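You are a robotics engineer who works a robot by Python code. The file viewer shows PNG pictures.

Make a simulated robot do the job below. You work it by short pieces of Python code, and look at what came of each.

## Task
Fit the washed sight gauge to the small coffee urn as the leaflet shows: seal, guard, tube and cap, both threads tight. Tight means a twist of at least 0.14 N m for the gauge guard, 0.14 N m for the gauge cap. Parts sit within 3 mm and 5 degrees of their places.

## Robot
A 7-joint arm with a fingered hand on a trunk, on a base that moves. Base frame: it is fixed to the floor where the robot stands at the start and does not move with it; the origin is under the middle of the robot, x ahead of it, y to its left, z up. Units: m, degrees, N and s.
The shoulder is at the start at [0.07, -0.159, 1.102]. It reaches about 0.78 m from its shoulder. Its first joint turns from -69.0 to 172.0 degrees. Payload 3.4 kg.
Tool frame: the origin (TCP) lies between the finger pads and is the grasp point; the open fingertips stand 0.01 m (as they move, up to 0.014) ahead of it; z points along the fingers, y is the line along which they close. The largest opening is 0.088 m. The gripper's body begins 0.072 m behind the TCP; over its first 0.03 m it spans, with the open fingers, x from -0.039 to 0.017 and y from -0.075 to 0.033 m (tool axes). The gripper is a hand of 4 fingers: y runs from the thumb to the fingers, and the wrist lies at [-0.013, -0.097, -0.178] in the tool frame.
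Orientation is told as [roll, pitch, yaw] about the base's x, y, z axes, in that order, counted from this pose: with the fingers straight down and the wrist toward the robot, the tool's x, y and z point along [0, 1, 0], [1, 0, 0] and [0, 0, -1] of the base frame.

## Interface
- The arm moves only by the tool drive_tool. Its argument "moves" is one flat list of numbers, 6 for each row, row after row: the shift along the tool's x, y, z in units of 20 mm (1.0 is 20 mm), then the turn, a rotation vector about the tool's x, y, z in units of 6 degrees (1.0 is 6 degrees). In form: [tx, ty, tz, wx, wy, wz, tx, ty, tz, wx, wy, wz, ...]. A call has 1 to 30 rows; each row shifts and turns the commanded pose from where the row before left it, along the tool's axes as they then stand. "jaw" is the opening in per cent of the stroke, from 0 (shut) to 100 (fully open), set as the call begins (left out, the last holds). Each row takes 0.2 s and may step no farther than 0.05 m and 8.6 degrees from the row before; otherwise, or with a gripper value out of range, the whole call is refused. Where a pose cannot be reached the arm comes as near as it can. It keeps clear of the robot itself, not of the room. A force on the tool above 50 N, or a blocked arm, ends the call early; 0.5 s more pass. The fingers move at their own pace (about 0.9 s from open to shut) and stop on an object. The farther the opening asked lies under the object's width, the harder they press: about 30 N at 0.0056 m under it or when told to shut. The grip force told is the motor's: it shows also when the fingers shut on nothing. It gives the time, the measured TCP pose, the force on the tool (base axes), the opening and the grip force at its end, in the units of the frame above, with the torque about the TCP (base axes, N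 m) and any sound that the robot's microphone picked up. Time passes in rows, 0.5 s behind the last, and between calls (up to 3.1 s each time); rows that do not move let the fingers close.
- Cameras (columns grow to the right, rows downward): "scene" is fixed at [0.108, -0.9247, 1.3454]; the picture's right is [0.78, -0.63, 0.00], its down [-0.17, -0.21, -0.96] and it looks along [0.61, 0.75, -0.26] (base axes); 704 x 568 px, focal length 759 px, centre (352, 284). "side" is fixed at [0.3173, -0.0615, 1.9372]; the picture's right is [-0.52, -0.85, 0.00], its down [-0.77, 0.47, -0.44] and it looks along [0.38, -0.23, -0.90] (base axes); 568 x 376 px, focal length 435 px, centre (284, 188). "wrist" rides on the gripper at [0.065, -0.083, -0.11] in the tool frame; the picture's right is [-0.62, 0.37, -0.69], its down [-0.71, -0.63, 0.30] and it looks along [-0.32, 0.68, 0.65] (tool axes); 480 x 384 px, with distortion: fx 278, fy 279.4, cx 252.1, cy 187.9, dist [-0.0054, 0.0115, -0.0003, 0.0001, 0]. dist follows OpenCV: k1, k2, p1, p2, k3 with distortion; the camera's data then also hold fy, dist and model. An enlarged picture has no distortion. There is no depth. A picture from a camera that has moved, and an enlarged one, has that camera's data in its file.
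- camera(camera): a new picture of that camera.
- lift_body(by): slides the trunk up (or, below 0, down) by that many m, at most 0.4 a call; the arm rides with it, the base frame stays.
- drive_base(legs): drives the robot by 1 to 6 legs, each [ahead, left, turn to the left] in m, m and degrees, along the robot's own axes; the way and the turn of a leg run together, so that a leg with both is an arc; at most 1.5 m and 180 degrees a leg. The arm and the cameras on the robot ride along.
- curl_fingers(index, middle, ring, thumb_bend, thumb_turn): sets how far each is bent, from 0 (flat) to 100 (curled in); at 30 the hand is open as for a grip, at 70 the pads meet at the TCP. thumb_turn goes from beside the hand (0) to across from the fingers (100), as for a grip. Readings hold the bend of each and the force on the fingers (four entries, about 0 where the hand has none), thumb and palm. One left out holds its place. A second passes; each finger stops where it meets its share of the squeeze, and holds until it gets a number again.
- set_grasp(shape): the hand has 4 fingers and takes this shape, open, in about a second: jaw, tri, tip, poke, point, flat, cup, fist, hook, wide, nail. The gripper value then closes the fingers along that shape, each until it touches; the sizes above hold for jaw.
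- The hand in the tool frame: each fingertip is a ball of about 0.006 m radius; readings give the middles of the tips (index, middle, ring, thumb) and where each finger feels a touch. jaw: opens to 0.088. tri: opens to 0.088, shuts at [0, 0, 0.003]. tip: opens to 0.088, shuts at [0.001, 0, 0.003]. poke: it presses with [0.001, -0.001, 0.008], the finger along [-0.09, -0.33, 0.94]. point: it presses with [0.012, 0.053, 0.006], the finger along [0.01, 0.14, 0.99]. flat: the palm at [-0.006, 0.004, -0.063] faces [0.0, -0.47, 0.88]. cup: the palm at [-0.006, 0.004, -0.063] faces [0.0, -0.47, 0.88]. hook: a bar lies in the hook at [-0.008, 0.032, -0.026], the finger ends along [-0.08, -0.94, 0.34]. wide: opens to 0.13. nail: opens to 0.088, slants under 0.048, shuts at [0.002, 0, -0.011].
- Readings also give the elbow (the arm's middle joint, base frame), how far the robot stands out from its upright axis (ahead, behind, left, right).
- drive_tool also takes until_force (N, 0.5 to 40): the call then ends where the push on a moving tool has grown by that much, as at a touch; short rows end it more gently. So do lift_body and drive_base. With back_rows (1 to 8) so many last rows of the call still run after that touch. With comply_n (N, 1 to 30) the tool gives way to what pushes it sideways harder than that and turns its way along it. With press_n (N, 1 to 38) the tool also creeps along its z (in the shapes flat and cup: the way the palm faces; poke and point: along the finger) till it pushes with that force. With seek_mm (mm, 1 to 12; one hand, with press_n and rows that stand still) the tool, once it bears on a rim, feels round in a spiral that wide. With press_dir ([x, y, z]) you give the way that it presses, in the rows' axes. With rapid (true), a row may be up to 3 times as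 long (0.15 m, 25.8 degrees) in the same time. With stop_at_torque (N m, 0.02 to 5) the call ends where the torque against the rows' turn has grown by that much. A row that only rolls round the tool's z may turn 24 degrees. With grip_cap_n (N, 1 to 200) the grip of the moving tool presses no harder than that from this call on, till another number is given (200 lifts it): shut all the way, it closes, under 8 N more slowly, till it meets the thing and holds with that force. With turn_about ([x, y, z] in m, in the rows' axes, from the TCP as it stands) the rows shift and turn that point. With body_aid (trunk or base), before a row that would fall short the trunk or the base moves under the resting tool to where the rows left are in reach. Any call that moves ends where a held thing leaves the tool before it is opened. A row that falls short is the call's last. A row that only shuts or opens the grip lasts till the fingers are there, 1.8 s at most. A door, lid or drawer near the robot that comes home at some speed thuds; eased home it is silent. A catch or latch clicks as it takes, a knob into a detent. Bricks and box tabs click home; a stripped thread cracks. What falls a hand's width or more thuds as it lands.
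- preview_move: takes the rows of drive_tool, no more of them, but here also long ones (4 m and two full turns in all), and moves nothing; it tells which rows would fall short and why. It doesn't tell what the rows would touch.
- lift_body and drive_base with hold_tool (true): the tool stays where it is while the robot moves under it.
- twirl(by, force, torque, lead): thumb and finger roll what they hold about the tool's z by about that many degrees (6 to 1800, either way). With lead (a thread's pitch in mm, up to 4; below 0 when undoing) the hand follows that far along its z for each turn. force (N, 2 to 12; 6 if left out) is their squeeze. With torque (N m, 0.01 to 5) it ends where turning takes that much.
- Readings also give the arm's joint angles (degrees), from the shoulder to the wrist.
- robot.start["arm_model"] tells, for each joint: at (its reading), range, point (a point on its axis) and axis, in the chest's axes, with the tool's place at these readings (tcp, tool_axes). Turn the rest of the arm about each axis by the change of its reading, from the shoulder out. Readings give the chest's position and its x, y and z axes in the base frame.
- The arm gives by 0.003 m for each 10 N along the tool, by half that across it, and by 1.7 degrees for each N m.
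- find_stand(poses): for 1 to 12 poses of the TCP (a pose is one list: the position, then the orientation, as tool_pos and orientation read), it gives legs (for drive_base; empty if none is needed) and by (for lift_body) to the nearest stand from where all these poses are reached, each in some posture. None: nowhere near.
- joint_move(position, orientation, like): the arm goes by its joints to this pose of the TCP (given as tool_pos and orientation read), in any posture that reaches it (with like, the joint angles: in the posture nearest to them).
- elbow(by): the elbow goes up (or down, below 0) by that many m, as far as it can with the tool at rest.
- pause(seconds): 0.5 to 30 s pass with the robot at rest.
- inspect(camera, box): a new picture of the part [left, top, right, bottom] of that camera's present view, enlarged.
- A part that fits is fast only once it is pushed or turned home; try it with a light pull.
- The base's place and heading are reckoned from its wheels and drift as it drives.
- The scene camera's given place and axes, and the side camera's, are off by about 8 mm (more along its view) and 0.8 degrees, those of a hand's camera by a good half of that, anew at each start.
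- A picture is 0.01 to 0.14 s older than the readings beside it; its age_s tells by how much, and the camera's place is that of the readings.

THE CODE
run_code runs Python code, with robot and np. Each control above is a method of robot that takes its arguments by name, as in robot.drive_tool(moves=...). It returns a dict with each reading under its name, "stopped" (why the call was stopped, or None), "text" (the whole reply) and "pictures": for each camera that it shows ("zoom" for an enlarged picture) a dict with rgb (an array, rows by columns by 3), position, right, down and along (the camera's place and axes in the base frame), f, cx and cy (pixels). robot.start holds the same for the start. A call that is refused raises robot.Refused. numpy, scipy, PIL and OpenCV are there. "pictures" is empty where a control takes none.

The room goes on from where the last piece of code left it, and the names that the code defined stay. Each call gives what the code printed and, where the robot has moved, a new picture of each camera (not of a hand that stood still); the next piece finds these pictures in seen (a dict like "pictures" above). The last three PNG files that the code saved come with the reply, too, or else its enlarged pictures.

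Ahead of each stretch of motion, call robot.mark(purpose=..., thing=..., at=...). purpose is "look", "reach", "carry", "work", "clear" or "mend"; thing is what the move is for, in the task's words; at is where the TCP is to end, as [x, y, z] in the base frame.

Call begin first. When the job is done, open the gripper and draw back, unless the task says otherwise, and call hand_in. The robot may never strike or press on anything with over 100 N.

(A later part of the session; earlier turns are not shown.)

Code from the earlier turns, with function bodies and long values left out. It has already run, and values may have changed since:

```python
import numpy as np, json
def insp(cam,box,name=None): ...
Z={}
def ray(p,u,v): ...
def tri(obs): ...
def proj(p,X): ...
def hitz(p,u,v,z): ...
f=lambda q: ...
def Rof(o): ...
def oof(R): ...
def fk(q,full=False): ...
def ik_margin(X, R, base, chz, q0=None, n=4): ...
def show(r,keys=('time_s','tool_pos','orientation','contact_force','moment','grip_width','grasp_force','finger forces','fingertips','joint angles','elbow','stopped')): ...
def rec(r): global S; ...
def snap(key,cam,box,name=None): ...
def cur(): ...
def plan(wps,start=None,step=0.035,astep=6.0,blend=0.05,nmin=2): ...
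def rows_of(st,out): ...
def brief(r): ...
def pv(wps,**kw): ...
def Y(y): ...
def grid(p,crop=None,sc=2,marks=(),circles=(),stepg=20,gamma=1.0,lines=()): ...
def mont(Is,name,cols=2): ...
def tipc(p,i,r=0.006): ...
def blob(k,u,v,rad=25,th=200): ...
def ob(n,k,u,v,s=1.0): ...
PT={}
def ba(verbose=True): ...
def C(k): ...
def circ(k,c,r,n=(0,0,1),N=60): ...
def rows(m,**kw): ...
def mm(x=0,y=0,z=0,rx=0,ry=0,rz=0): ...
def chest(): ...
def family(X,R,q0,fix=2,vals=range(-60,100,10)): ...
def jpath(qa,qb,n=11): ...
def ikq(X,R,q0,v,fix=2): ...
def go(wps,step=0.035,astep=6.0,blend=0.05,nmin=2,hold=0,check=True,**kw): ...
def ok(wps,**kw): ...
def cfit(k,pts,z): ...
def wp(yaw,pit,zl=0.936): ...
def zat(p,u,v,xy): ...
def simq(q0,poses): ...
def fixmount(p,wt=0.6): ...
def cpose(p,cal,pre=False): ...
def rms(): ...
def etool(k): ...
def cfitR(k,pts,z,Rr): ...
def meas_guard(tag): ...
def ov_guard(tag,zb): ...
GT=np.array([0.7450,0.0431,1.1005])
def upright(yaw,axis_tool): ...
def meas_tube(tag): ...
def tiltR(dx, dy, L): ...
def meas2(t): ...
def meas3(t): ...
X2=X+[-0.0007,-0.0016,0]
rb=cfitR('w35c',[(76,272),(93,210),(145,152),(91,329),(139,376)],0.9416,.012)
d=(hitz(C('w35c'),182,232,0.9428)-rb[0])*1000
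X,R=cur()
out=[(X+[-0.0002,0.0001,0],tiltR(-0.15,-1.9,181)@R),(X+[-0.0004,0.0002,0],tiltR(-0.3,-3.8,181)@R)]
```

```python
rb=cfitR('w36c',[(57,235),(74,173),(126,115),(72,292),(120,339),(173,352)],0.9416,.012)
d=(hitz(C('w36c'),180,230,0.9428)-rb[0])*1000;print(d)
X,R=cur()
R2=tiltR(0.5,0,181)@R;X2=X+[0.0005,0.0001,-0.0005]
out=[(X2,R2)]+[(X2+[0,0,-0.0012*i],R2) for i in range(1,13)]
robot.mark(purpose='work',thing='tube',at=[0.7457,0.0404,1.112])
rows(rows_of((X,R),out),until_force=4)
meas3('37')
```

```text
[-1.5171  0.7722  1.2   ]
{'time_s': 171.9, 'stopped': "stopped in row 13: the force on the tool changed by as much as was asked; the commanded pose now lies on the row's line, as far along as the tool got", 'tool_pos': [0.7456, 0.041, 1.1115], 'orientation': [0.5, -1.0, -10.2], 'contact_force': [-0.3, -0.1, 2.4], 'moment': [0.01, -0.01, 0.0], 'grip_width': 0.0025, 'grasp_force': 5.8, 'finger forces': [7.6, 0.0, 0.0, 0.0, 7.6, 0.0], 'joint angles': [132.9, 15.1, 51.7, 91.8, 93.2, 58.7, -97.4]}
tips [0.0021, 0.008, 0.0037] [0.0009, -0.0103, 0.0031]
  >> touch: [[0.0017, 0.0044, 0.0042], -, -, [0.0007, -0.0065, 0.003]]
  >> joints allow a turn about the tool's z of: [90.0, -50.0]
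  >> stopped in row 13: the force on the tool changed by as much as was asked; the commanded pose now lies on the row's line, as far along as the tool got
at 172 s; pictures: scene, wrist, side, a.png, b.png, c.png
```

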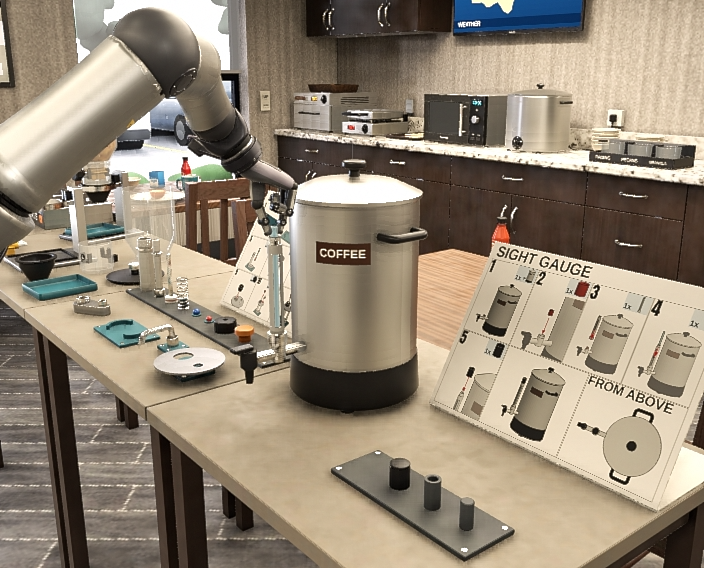

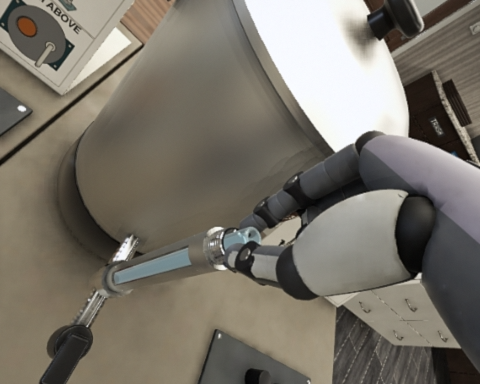

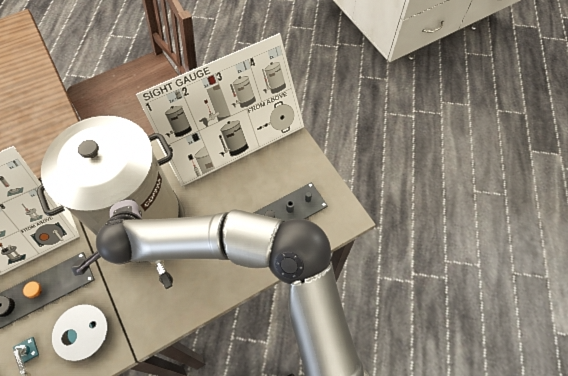

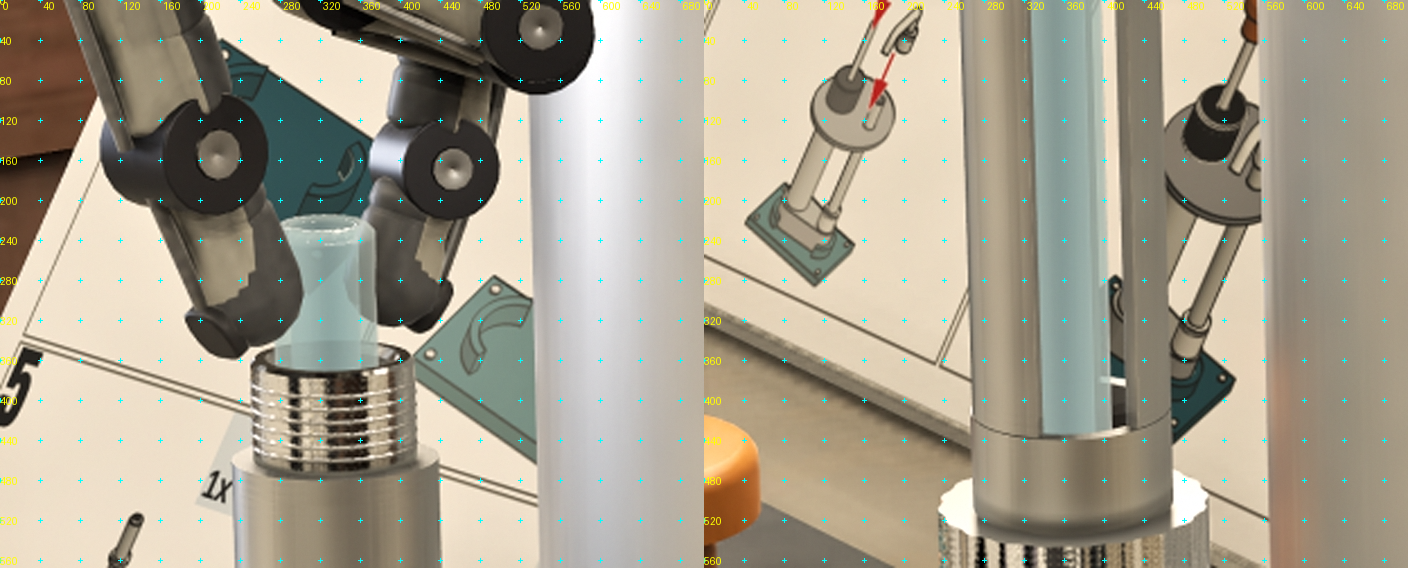

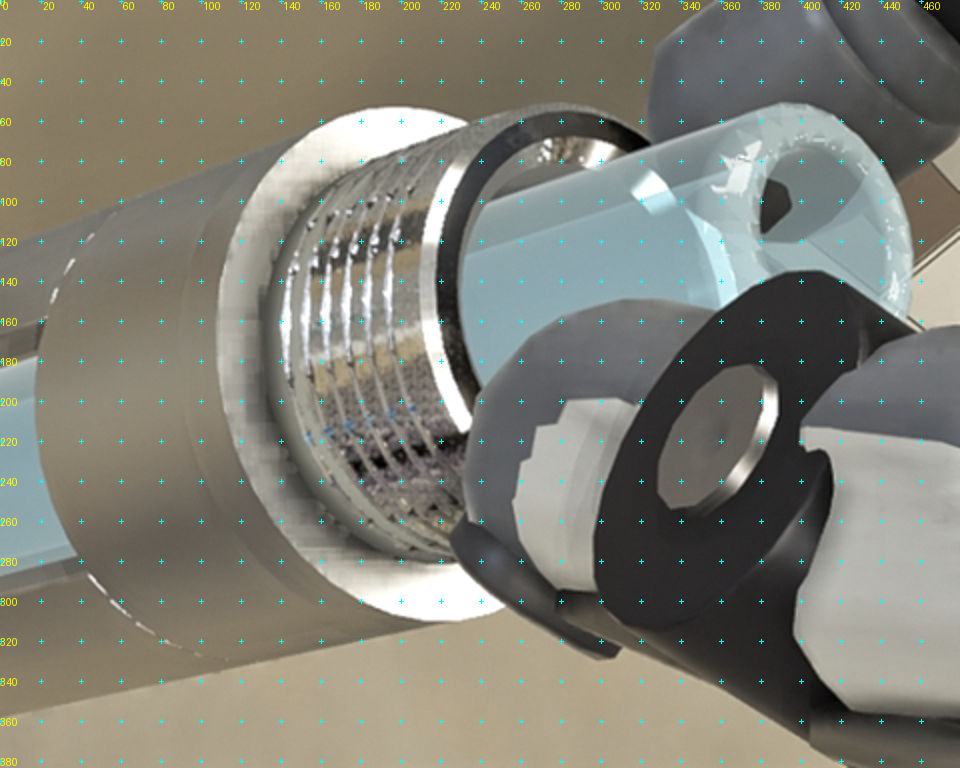

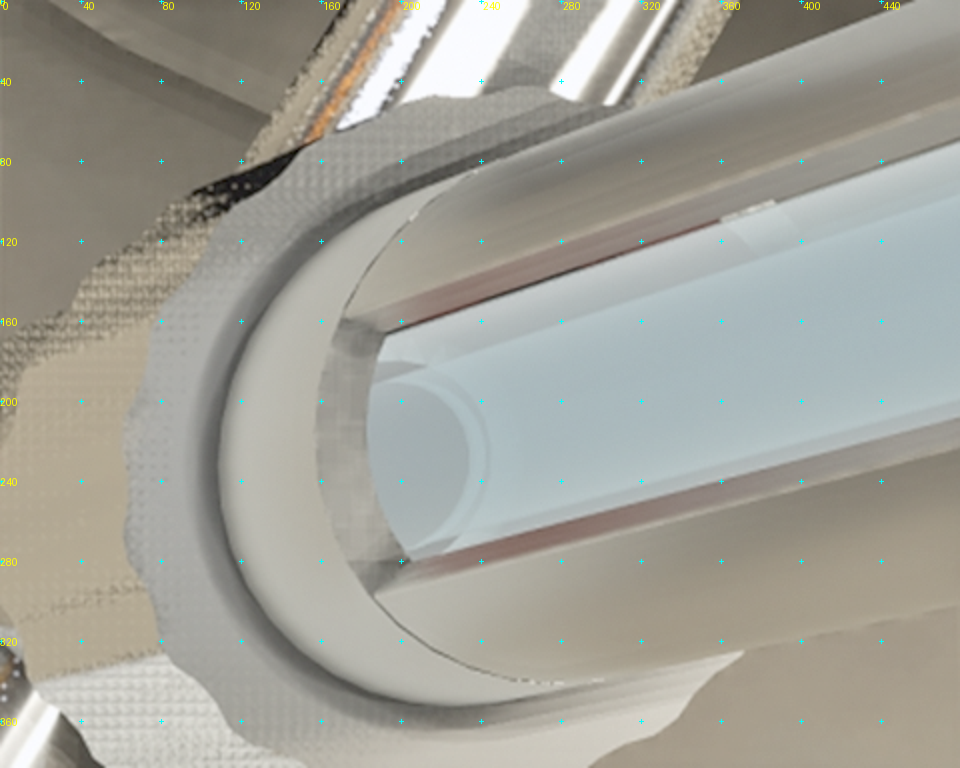

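```python
print(zat(C('s37a'),324,226,GT),zat(C('s32'),315,139,GT),zat(C('s37a'),332,355,GT))
k='w_seal2';top=cfit(k,[(200,180),(222,118),(277,90),(335,118),(359,185),(338,250),(285,278),(225,248)],0.8271);print(top)
grid(Z[k],crop=(180,70,380,300),sc=4,stepg=20,gamma=.45,lines=[circ(k,top[0]-[0,0,dz],.0063) for dz in (0.002,0.010,0.012)]).save('a.png')
grid(Z[k],crop=(180,70,380,300),sc=4,stepg=20,gamma=.45).save('b.png')
```

```text
(np.float64(1.1165884930333054), np.float64(9.686090122757032e-05)) (np.float64(1.1268239848523836), np.float64(-0.0006376433256832382)) (np.float64(1.1013363882513572), np.float64(0.0005747771357717081))
(array([ 0.7178, -0.2251,  0.8271]), np.float64(0.009009775425019781), array([282.5408, 182.2173]), np.float64(9.898434396394575e-05))
at 172 s; pictures: a.png, b.png
```

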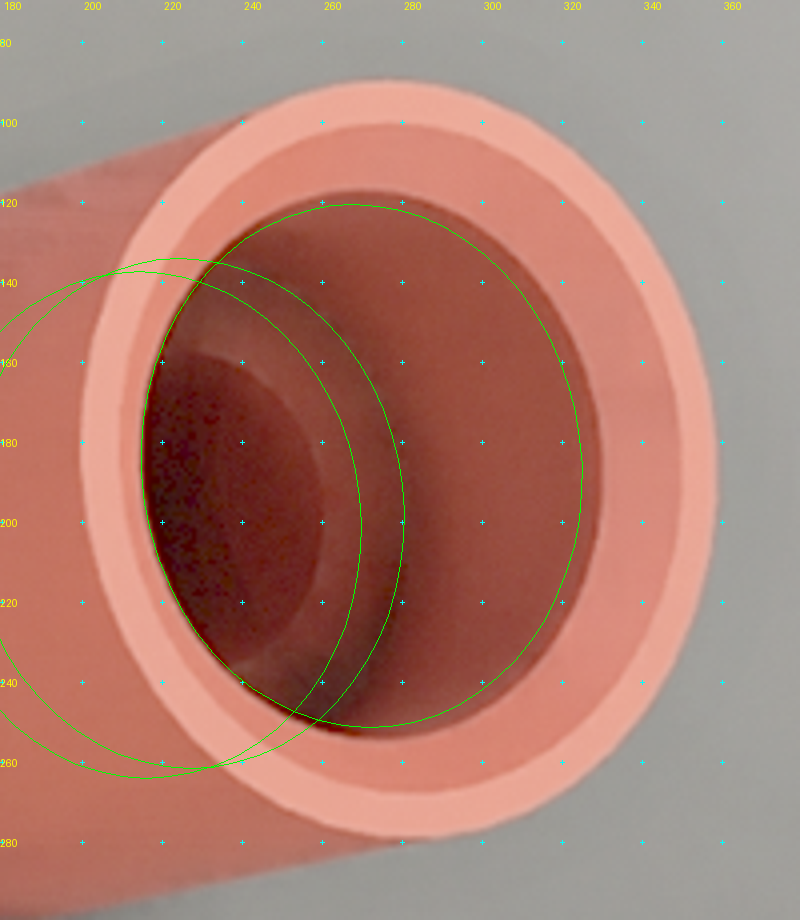

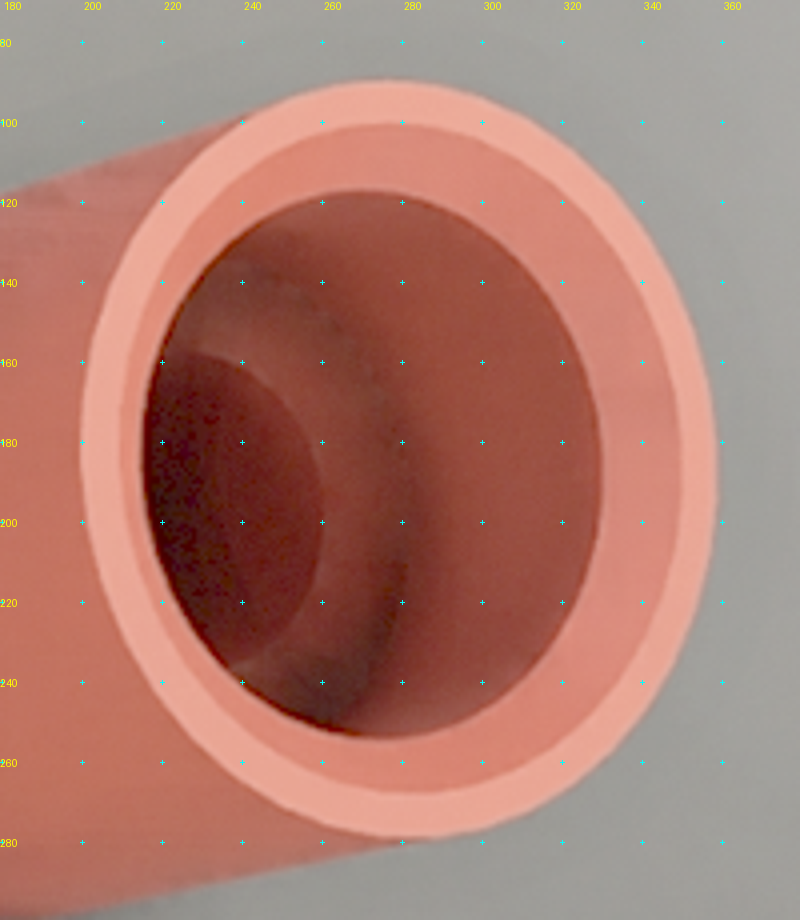

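```python
CP=PT['cap']
robot.mark(purpose='clear',thing='tube',at=[0.745,0.041,1.15])
rows([mm()],jaw=28)
X,R=cur()
robot.mark(purpose='reach',thing='gauge cap',at=[float(CP[0]),float(CP[1]),0.834])
go([(X+[0,0,0.04],Y(-10)),([0.715,-0.07,1.135],Y(-12)),([0.728,-0.25,0.98],Y(-15)),([CP[0],CP[1],0.885],Y(-15))],blend=[0.012,0.05,0.05],step=0.033)
snap('w38','wrist',[140,205,260,301]);snap('s38','scene',[365,405,445,495]);snap('s38g','scene',[255,210,297,252]);snap('d38g','side',[105,210,185,270])
grid(Z['w38'],sc=2,stepg=40,lines=[circ('w38',CP,.013)]).save('a.png')
grid(Z['s38'],sc=1.2,stepg=40,circles=[tipc(C('s38'),0),tipc(C('s38'),3)],lines=[circ('s38',CP,.013)]).save('b.png')
mont([grid(Z[k],sc=1,stepg=40) for k in ('s38g','d38g')],'c')
Xe,Re=etool('w38');print('cap in tool',Re.T@(CP-Xe)*1000)
```

```text
{'time_s': 173.4, 'stopped': None, 'tool_pos': [0.7468, 0.0409, 1.1113], 'orientation': [0.4, -1.0, -10.2], 'contact_force': [-0.6, -0.4, -0.2], 'moment': [0.01, 0.03, -0.01], 'grip_width': 0.0255, 'grasp_force': 0.0, 'finger forces': [0.0, 0.1, 0.0, 0.0, 0.1, 0.0], 'joint angles': [132.9, 15.1, 51.6, 91.8, 93.1, 58.7, -97.5]}
tips [0.0003, 0.0186, 0.0029] [-0.0002, -0.0183, 0.002]
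  >> mean force: [0.21, -0.09, 0.91]
  >> joints allow a turn about the tool's z of: [90.0, -50.0]
{'time_s': 177.3, 'stopped': None, 'tool_pos': [0.7319, -0.267, 0.8856], 'orientation': [0.0, 0.1, -15.0], 'contact_force': [-0.3, 0.8, 0.5], 'moment': [0.01, -0.01, 0.0], 'grip_width': 0.0255, 'grasp_force': 0.1, 'finger forces': [0.0, 0.0, 0.0, 0.0, 0.0, 0.0], 'joint angles': [116.0, 52.8, 28.0, 95.2, 54.0, 31.1, -96.2]}
tips [0.0003, 0.0186, 0.0029] [-0.0002, -0.0183, 0.002]
  >> joints allow a turn about the tool's z of: [130.0, -110.0]
cap in tool [-0.8098 -0.505  43.0829]
at 177 s; pictures: scene, wrist, side, a.png, b.png, c.png
```

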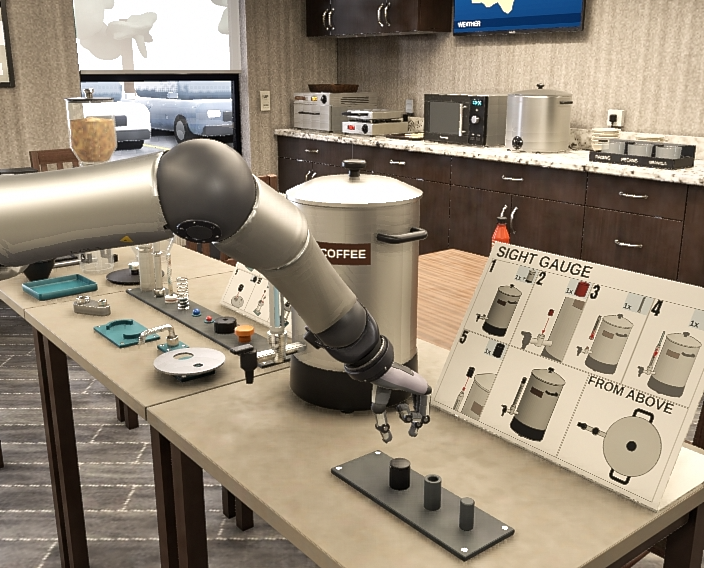

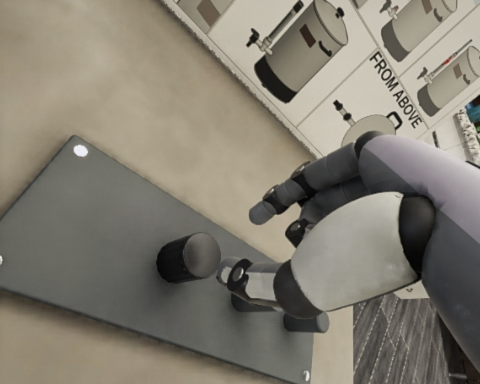

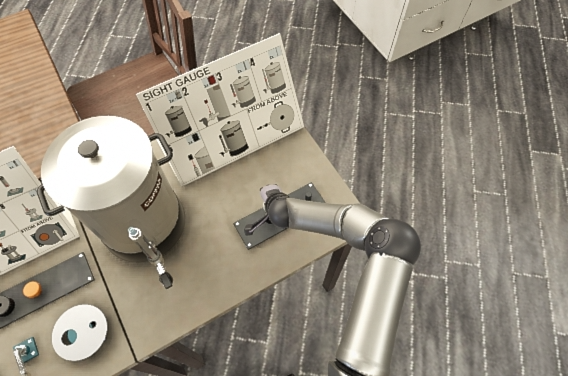

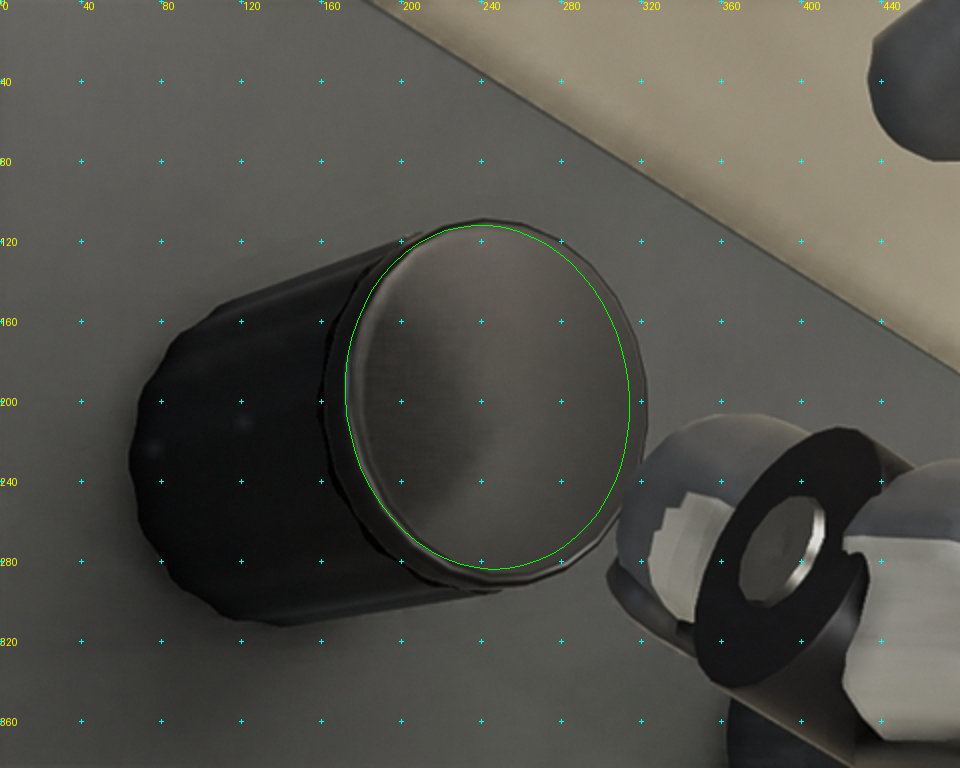

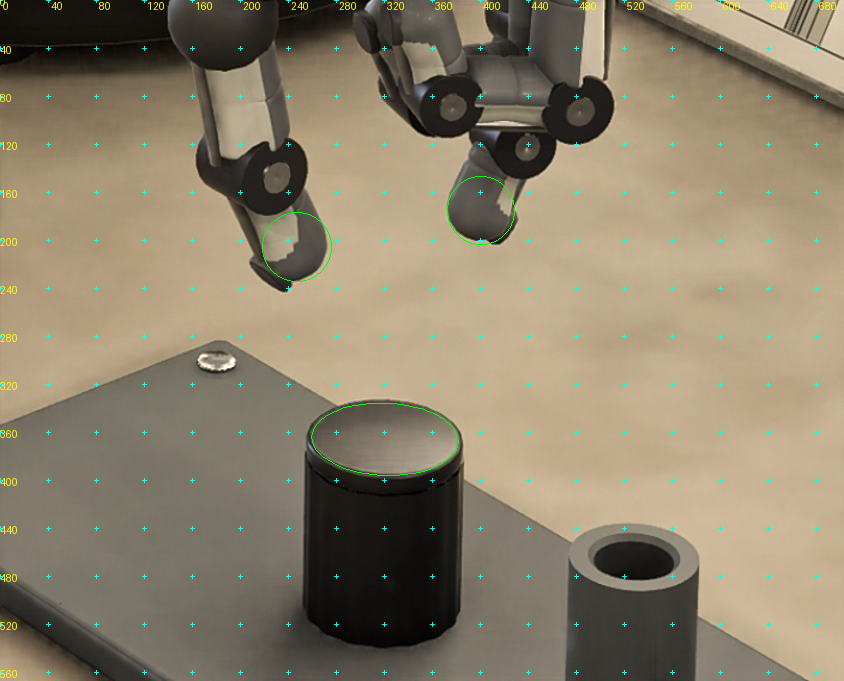

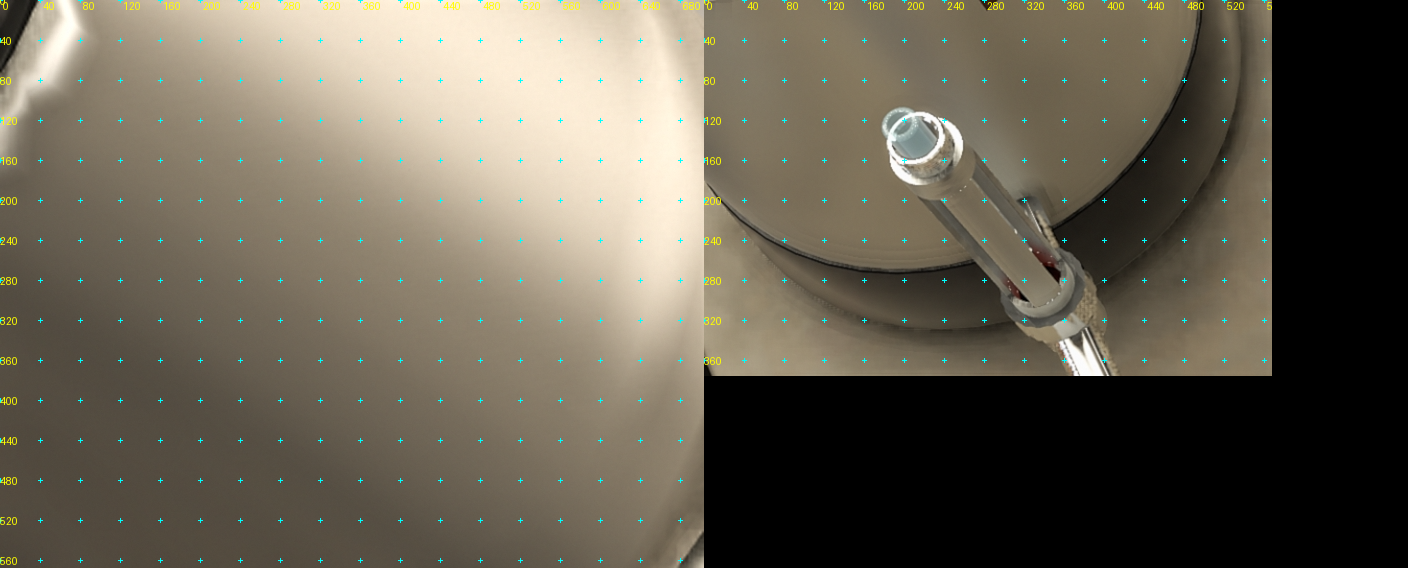

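```python
X,R=cur();T=X+R@np.array([-1.3,0.5,52])/1000
go([(T+[0,0,0.025],R),(T,R)],step=0.012,blend=0.01,jaw=48)
snap('w39','wrist',[185,185,305,281]);snap('s39','scene',[365,425,445,505])
grid(Z['w39'],sc=2,stepg=40,gamma=.7,lines=[circ('w39',CP,.0135)]).save('a.png')
grid(Z['s39'],sc=1.2,stepg=40,circles=[tipc(C('s39'),0),tipc(C('s39'),3)],lines=[circ('s39',CP,.0135)]).save('b.png')
Xe,Re=etool('w39');print('cap in tool',Re.T@(CP-Xe)*1000)
```

```text
{'time_s': 179.2, 'stopped': None, 'tool_pos': [0.7321, -0.2698, 0.8326], 'orientation': [0.1, 0.1, -15.0], 'contact_force': [1.0, 0.7, 0.7], 'moment': [-0.04, 0.03, 0.0], 'grip_width': 0.0419, 'grasp_force': 0.1, 'finger forces': [0.0, 0.0, 0.1, 0.1, 0.0, 0.0], 'joint angles': [104.7, 51.1, 32.2, 89.3, 44.9, 28.2, -88.2]}
tips [0.0, 0.0276, 0.0031] [-0.0011, -0.0282, 0.0019]
  >> joints allow a turn about the tool's z of: [110.0, -90.0]
cap in tool [ 1.5584 -1.5165 -9.3188]
at 179 s; pictures: scene, wrist, side, a.png, b.png
```

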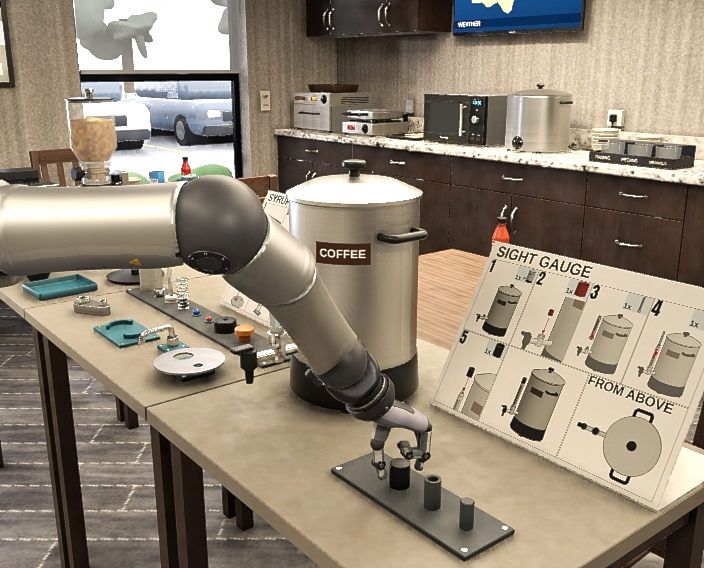

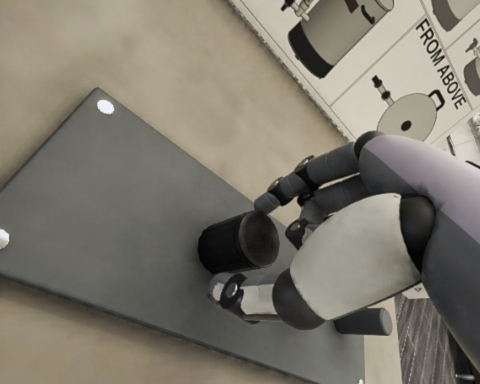

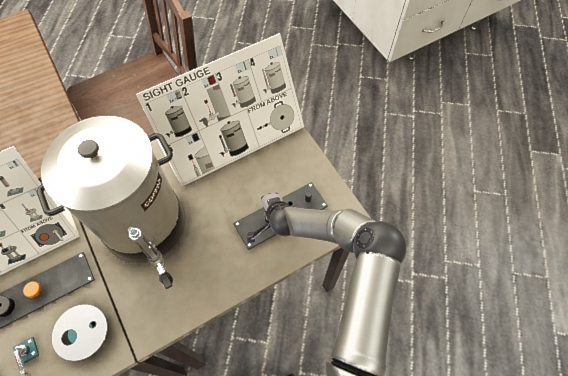

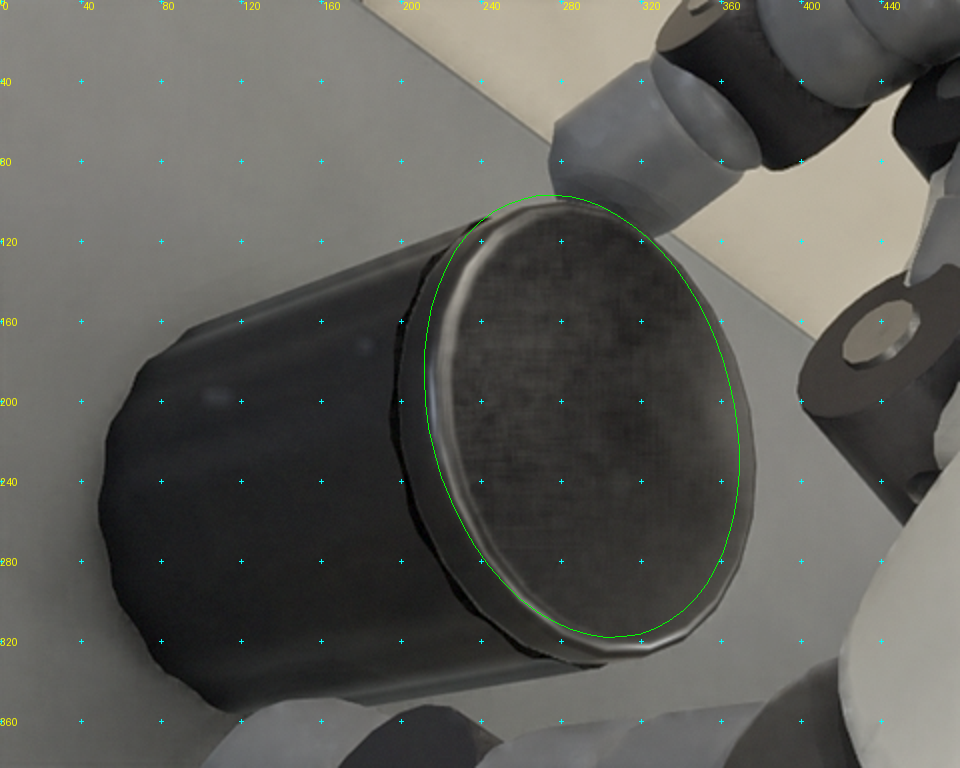

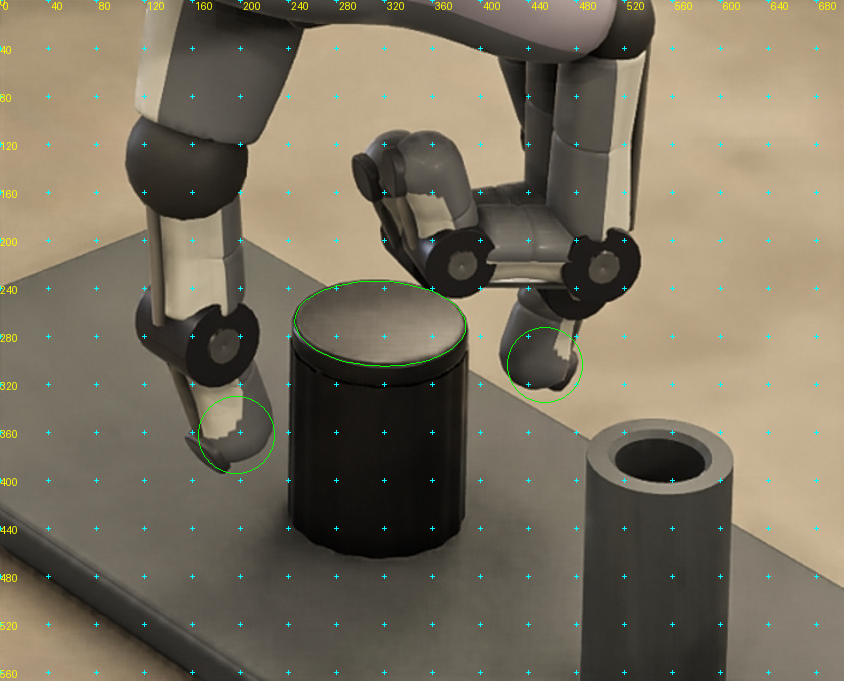

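```python
r=rows([mm()],jaw=0,grip_cap_n=8)
snap('w40','wrist',[185,185,305,281])
if min(r['finger forces'][0],r['finger forces'][4])>3:
    X,R=cur()
    robot.mark(purpose='carry',thing='gauge cap',at=[0.746,0.0425,1.12])
    go([(X+[0,0,0.07],R),([0.715,-0.08,1.15],Y(-12)),([0.7458,0.0425,1.152],Y(-10))],blend=[0.025,0.06],step=0.03,hold=1)
    def meas4(t):
        snap('s%sa'%t,'scene',[245,195,305,255]);snap('w%sa'%t,'wrist',[160,190,300,302])
    meas4('41');grid(Z['s41a'],sc=1.5,stepg=40).save('a.png');grid(Z['w41a'],sc=2,stepg=40,gamma=.7).save('b.png')
```

```text
{'time_s': 180.8, 'stopped': None, 'tool_pos': [0.7318, -0.27, 0.8324], 'orientation': [0.1, 0.1, -15.0], 'contact_force': [0.0, -0.4, -0.7], 'moment': [0.0, 0.0, -0.01], 'grip_width': 0.0243, 'grasp_force': 3.6, 'finger forces': [3.5, 0.0, 0.0, 0.1, 3.5, 0.0], 'joint angles': [104.6, 51.1, 32.2, 89.3, 44.9, 28.2, -88.2]}
tips [0.0003, 0.0173, 0.0033] [-0.0004, -0.0189, 0.002]
  >> mean force: [-0.14, -0.03, -0.03]
  >> touch: [[0.0015, 0.0135, 0.0024], -, -, [0.0008, -0.0149, 0.0022]]
  >> joints allow a turn about the tool's z of: [110.0, -90.0]
{'time_s': 185.2, 'stopped': None, 'tool_pos': [0.7445, 0.0455, 1.1513], 'orientation': [0.0, -0.4, -9.8], 'contact_force': [0.3, 0.0, -0.5], 'moment': [-0.02, 0.0, 0.02], 'grip_width': 0.0256, 'grasp_force': 3.2, 'finger forces': [2.8, 0.0, 0.1, 0.0, 2.9, 0.1], 'joint angles': [135.5, 14.4, 54.2, 87.4, 98.8, 62.7, -103.9]}
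tips [0.0012, 0.0178, 0.0027] [-0.0004, -0.0189, 0.002]
  >> touch: [[0.002, 0.0131, 0.0031], -, -, [0.0013, -0.0145, 0.0017]]
  >> joints allow a turn about the tool's z of: [80.0, -50.0]
at 185 s; pictures: scene, wrist, side, a.png, b.png
```

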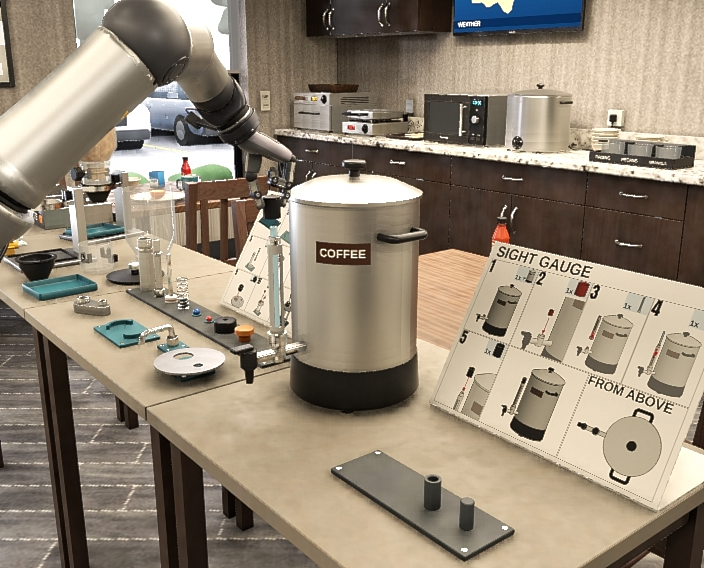

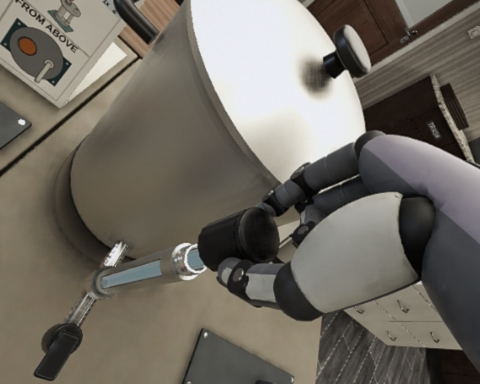

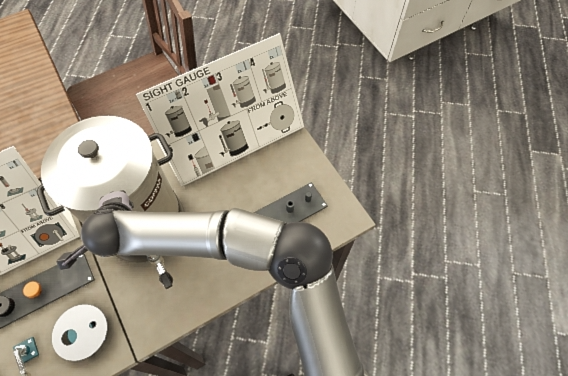

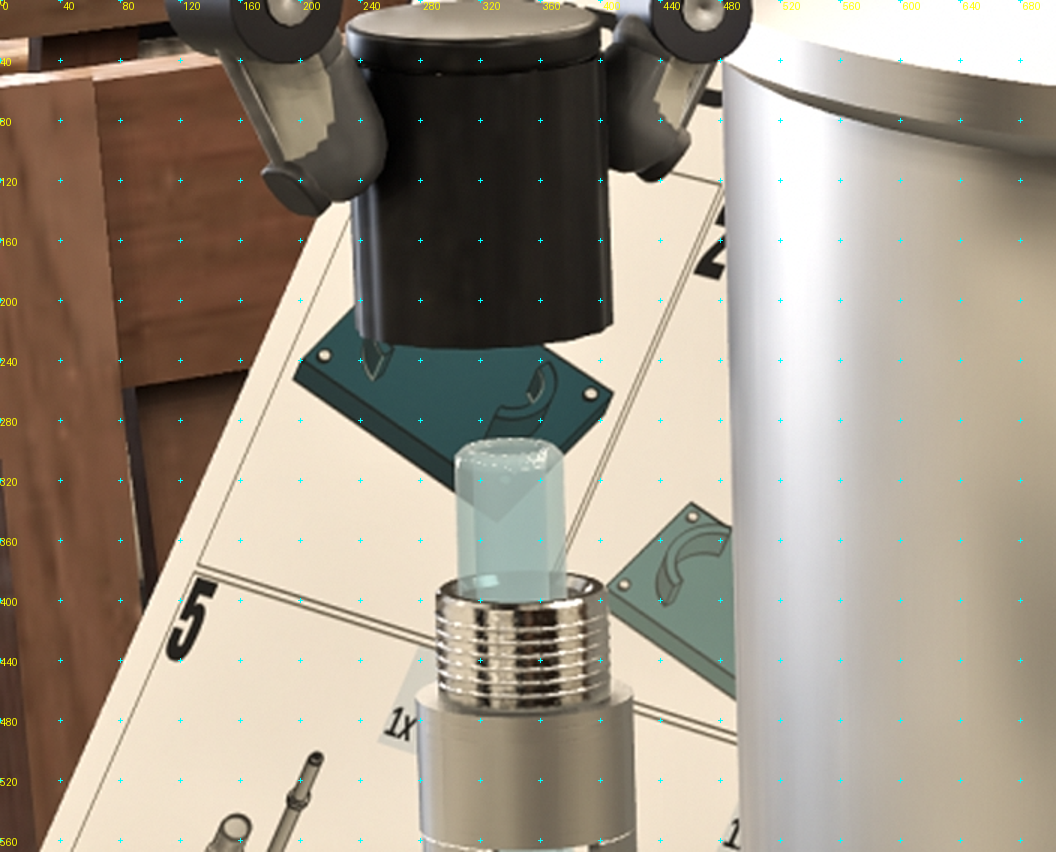

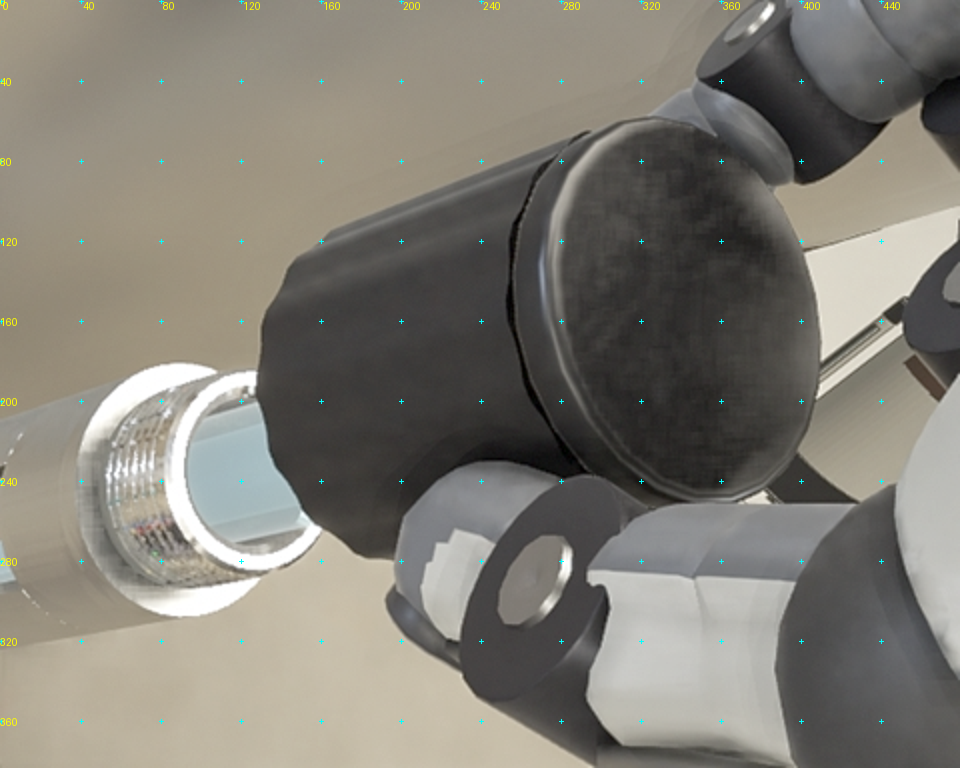

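```python
p=C('s41a');zc=zat(p,316,13,GT);zb=zat(p,322.5,217,GT);zg=zat(p,347,391,GT);print(zc,zb,zg,'tube',zat(p,339,299,GT))
cc=cfit('w41a',[(270,140),(283,88),(325,58),(385,95),(409,175),(395,228),(355,250),(295,215)],zc[0]-0.001);print(cc)
gg=cfit('w41a',[(39,245),(52,200),(88,181),(55,290),(92,307),(122,295)],1.0890);print(gg)
cb_=cfitR('w41a',[(128,185),(131,162),(145,131),(136,228),(152,258),(180,277)],zb[0],.014);print(cb_)
for c in (cc,cb_):
    d=(c[0]-gg[0])*1000;print(d,d[:2]@[.835,-.55])
print((zc[1]-zg[1])*1000,(zb[1]-zg[1])*1000)
```

```text
(np.float64(1.1644143743398985), np.float64(-0.0027078269505325728)) (np.float64(1.130588699462642), np.float64(-0.0026657369619645425)) (np.float64(1.1012435551012356), np.float64(0.0004990513967892764)) tube (np.float64(1.116790946735173), np.float64(-0.0003649850312852153))
(array([0.7427, 0.0493, 1.1634]), np.float64(0.013623703258400203), array([344.3578, 151.6123]), np.float64(0.0002838428719437562))
(array([0.7438, 0.043 , 1.089 ]), np.float64(0.011859258673104745), array([ 93.6534, 242.393 ]), np.float64(0.00021411014825711144))
(array([0.7428, 0.0491, 1.1306]), array([200.9258, 193.2195]), np.float64(0.00021618019844120429))
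[-1.0943  6.2895 74.4144] -4.372979059682133
[-1.0031  6.1053 41.5887] -4.1955151566480176
-3.206878347321849 -3.164788358753819
at 185 s; pictures: none, as the robot has not moved
```

```python
X,R=cur()
X2=X+[0.0003,-0.0053,-0.004]
go([(X2,R),(X2+[0,0,-0.0225],R)],step=0.005,blend=0.003,until_force=3)
meas4('42');grid(Z['s42a'],sc=1.5,stepg=40).save('a.png');grid(Z['w42a'],sc=2,stepg=40,gamma=.7).save('b.png')
```

```text
{'time_s': 187.2, 'stopped': None, 'tool_pos': [0.7446, 0.0394, 1.1251], 'orientation': [0.0, -0.5, -9.8], 'contact_force': [-0.4, -0.2, 0.3], 'moment': [0.02, 0.01, -0.01], 'grip_width': 0.0256, 'grasp_force': 3.4, 'finger forces': [2.9, 0.1, 0.0, 0.1, 2.9, 0.1], 'joint angles': [134.2, 15.3, 52.1, 90.7, 95.6, 59.9, -100.5]}
tips [0.0012, 0.0178, 0.0027] [0.0009, -0.0189, 0.002]
  >> touch: [[0.0029, 0.0131, 0.0036], -, -, [0.0017, -0.0136, 0.0021]]
  >> joints allow a turn about the tool's z of: [90.0, -50.0]
at 187 s; pictures: scene, wrist, side, a.png, b.png
```

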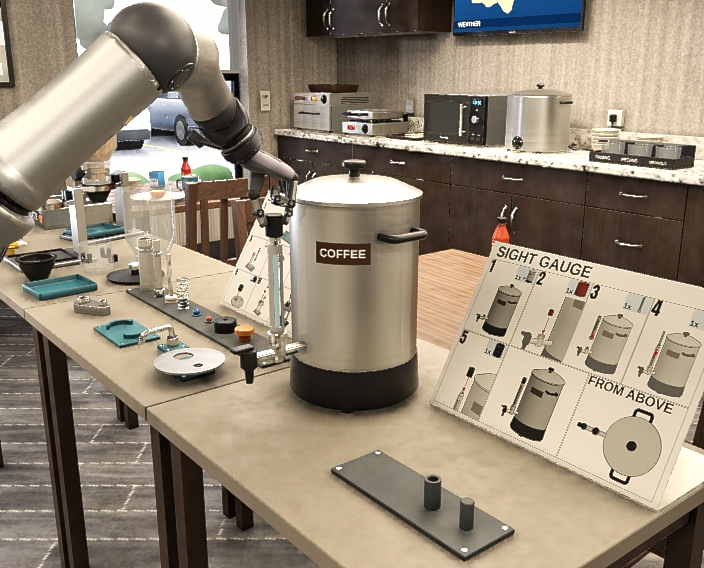

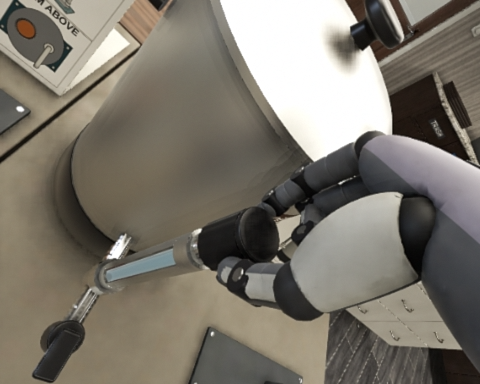

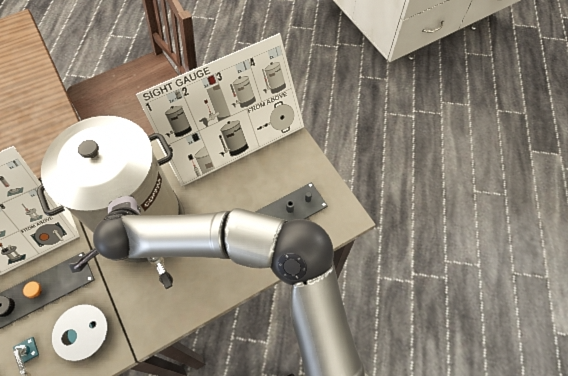

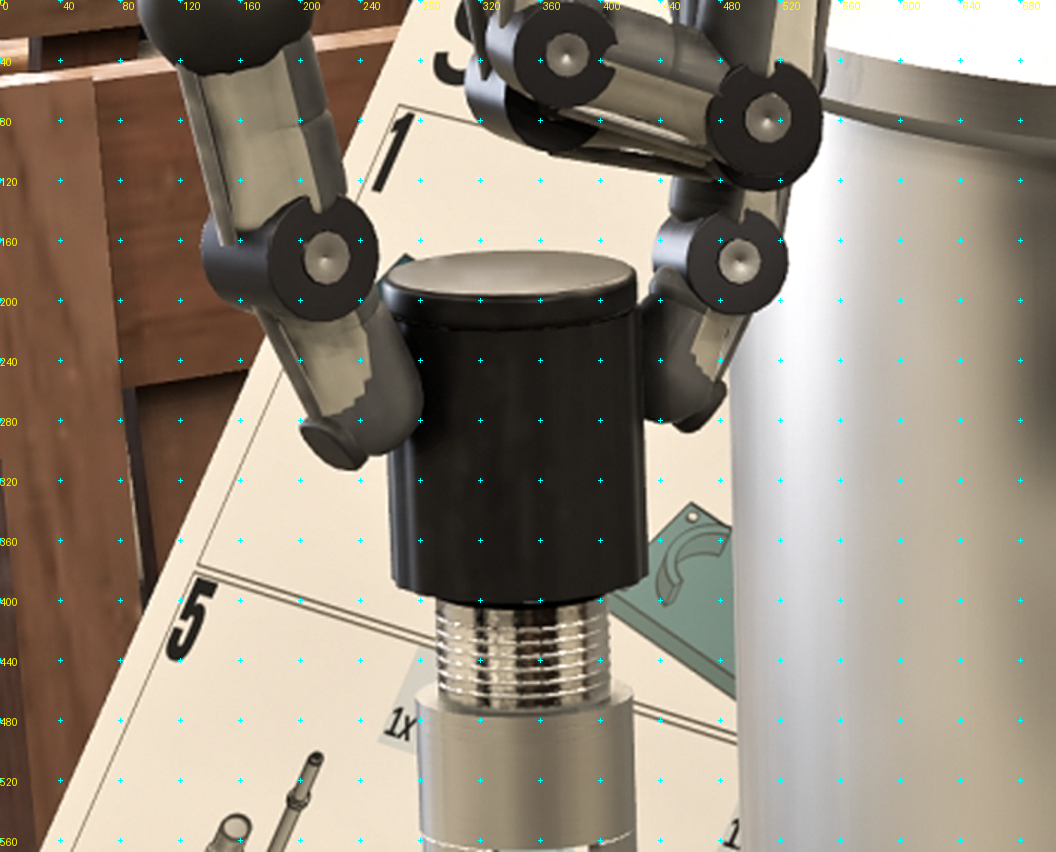

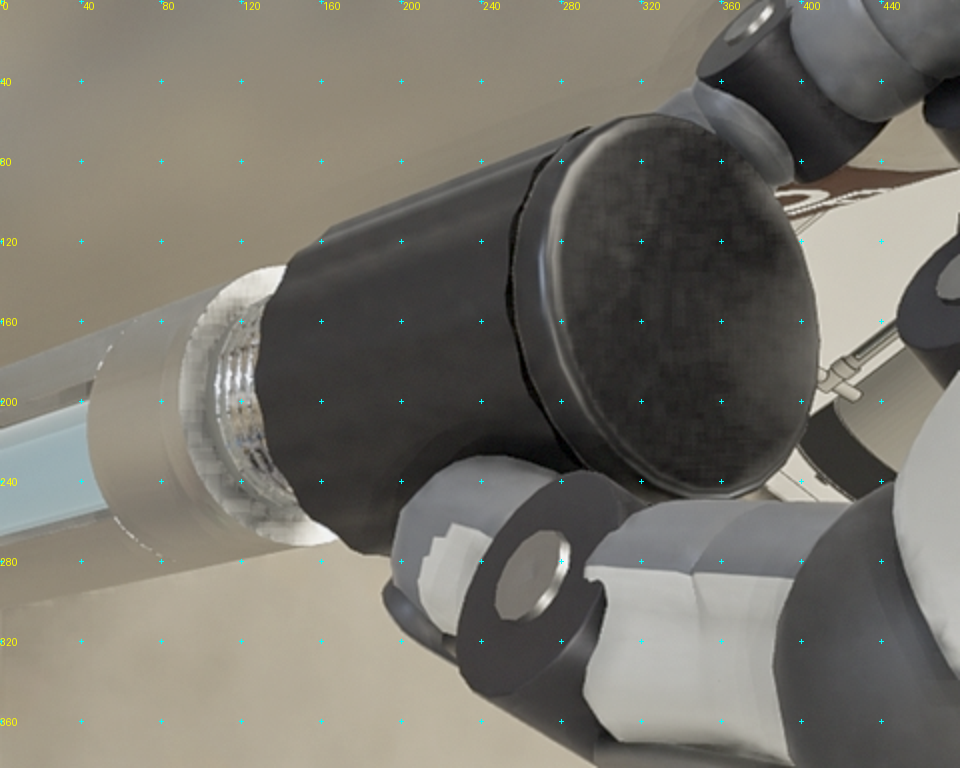

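```python
p=C('s42a');zb=zat(p,346.5,384,GT);print(zb,zat(p,340,182,GT))
gg=cfitR('w42a',[(89,200),(100,158),(135,132),(105,250),(140,271),(160,271)],1.0890,.012);print(gg)
cb_=cfitR('w42a',[(127,184),(130,161),(145,129),(135,227),(151,256),(179,275)],zb[0],.014);print(cb_)
d=(cb_[0]-gg[0])*1000;lat=(zb[1]-zg[1])*1000
sol=np.linalg.solve([[.835,-.55],[-.748,-.67]],[lat,d[:2]@[-.748,-.67]]);print(d,lat,sol)
if np.abs(sol).max()<2:
    X,R=cur();X2=X+[-sol[0]/1000,-sol[1]/1000,-0.0005]
    out=[(X2,R)]+[(X2+[0,0,-0.0012*i],R) for i in range(1,13)]
    robot.mark(purpose='work',thing='gauge cap',at=[float(X2[0]),float(X2[1]),1.116])
    rows(rows_of((X,R),out),until_force=2.5)
    meas4('43');grid(Z['s43a'],sc=1.5,stepg=40).save('a.png');grid(Z['w43a'],sc=2,stepg=40,gamma=.7).save('b.png')
```

```text
(np.float64(1.1024300051409452), np.float64(0.000451029573285592)) (np.float64(1.136364728250353), np.float64(0.00037471643958270914))
(array([0.7448, 0.0426, 1.089 ]), array([149.2221, 200.6633]), np.float64(0.0002571265222806613))
(array([0.7442, 0.0419, 1.1024]), array([199.2383, 191.9456]), np.float64(0.00018972680691160468))
[-0.562  -0.7782 13.43  ] -0.048021823503684384 [-0.5667 -0.773 ]
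{'time_s': 190.0, 'stopped': "stopped in row 12: the force on the tool changed by as much as was asked; the commanded pose now lies on the row's line, as far along as the tool got", 'tool_pos': [0.7467, 0.0402, 1.1159], 'orientation': [0.0, -0.5, -9.8], 'contact_force': [-0.5, -1.2, 1.2], 'moment': [-0.01, -0.01, 0.02], 'grip_width': 0.0224, 'grasp_force': 5.1, 'finger forces': [4.3, 0.1, 0.0, 0.0, 4.4, 0.0], 'joint angles': [133.4, 14.9, 51.6, 91.0, 94.6, 59.0, -99.3]}
tips [0.0002, 0.0173, 0.003] [0.0005, -0.0185, 0.0014]
  >> touch: [[0.0004, 0.0128, 0.0028], -, -, [0.0001, -0.0135, 0.002]]
  >> joints allow a turn about the tool's z of: [90.0, -50.0]
  >> stopped in row 12: the force on the tool changed by as much as was asked; the commanded pose now lies on the row's line, as far along as the tool got
at 190 s; pictures: scene, wrist, side, a.png, b.png
```

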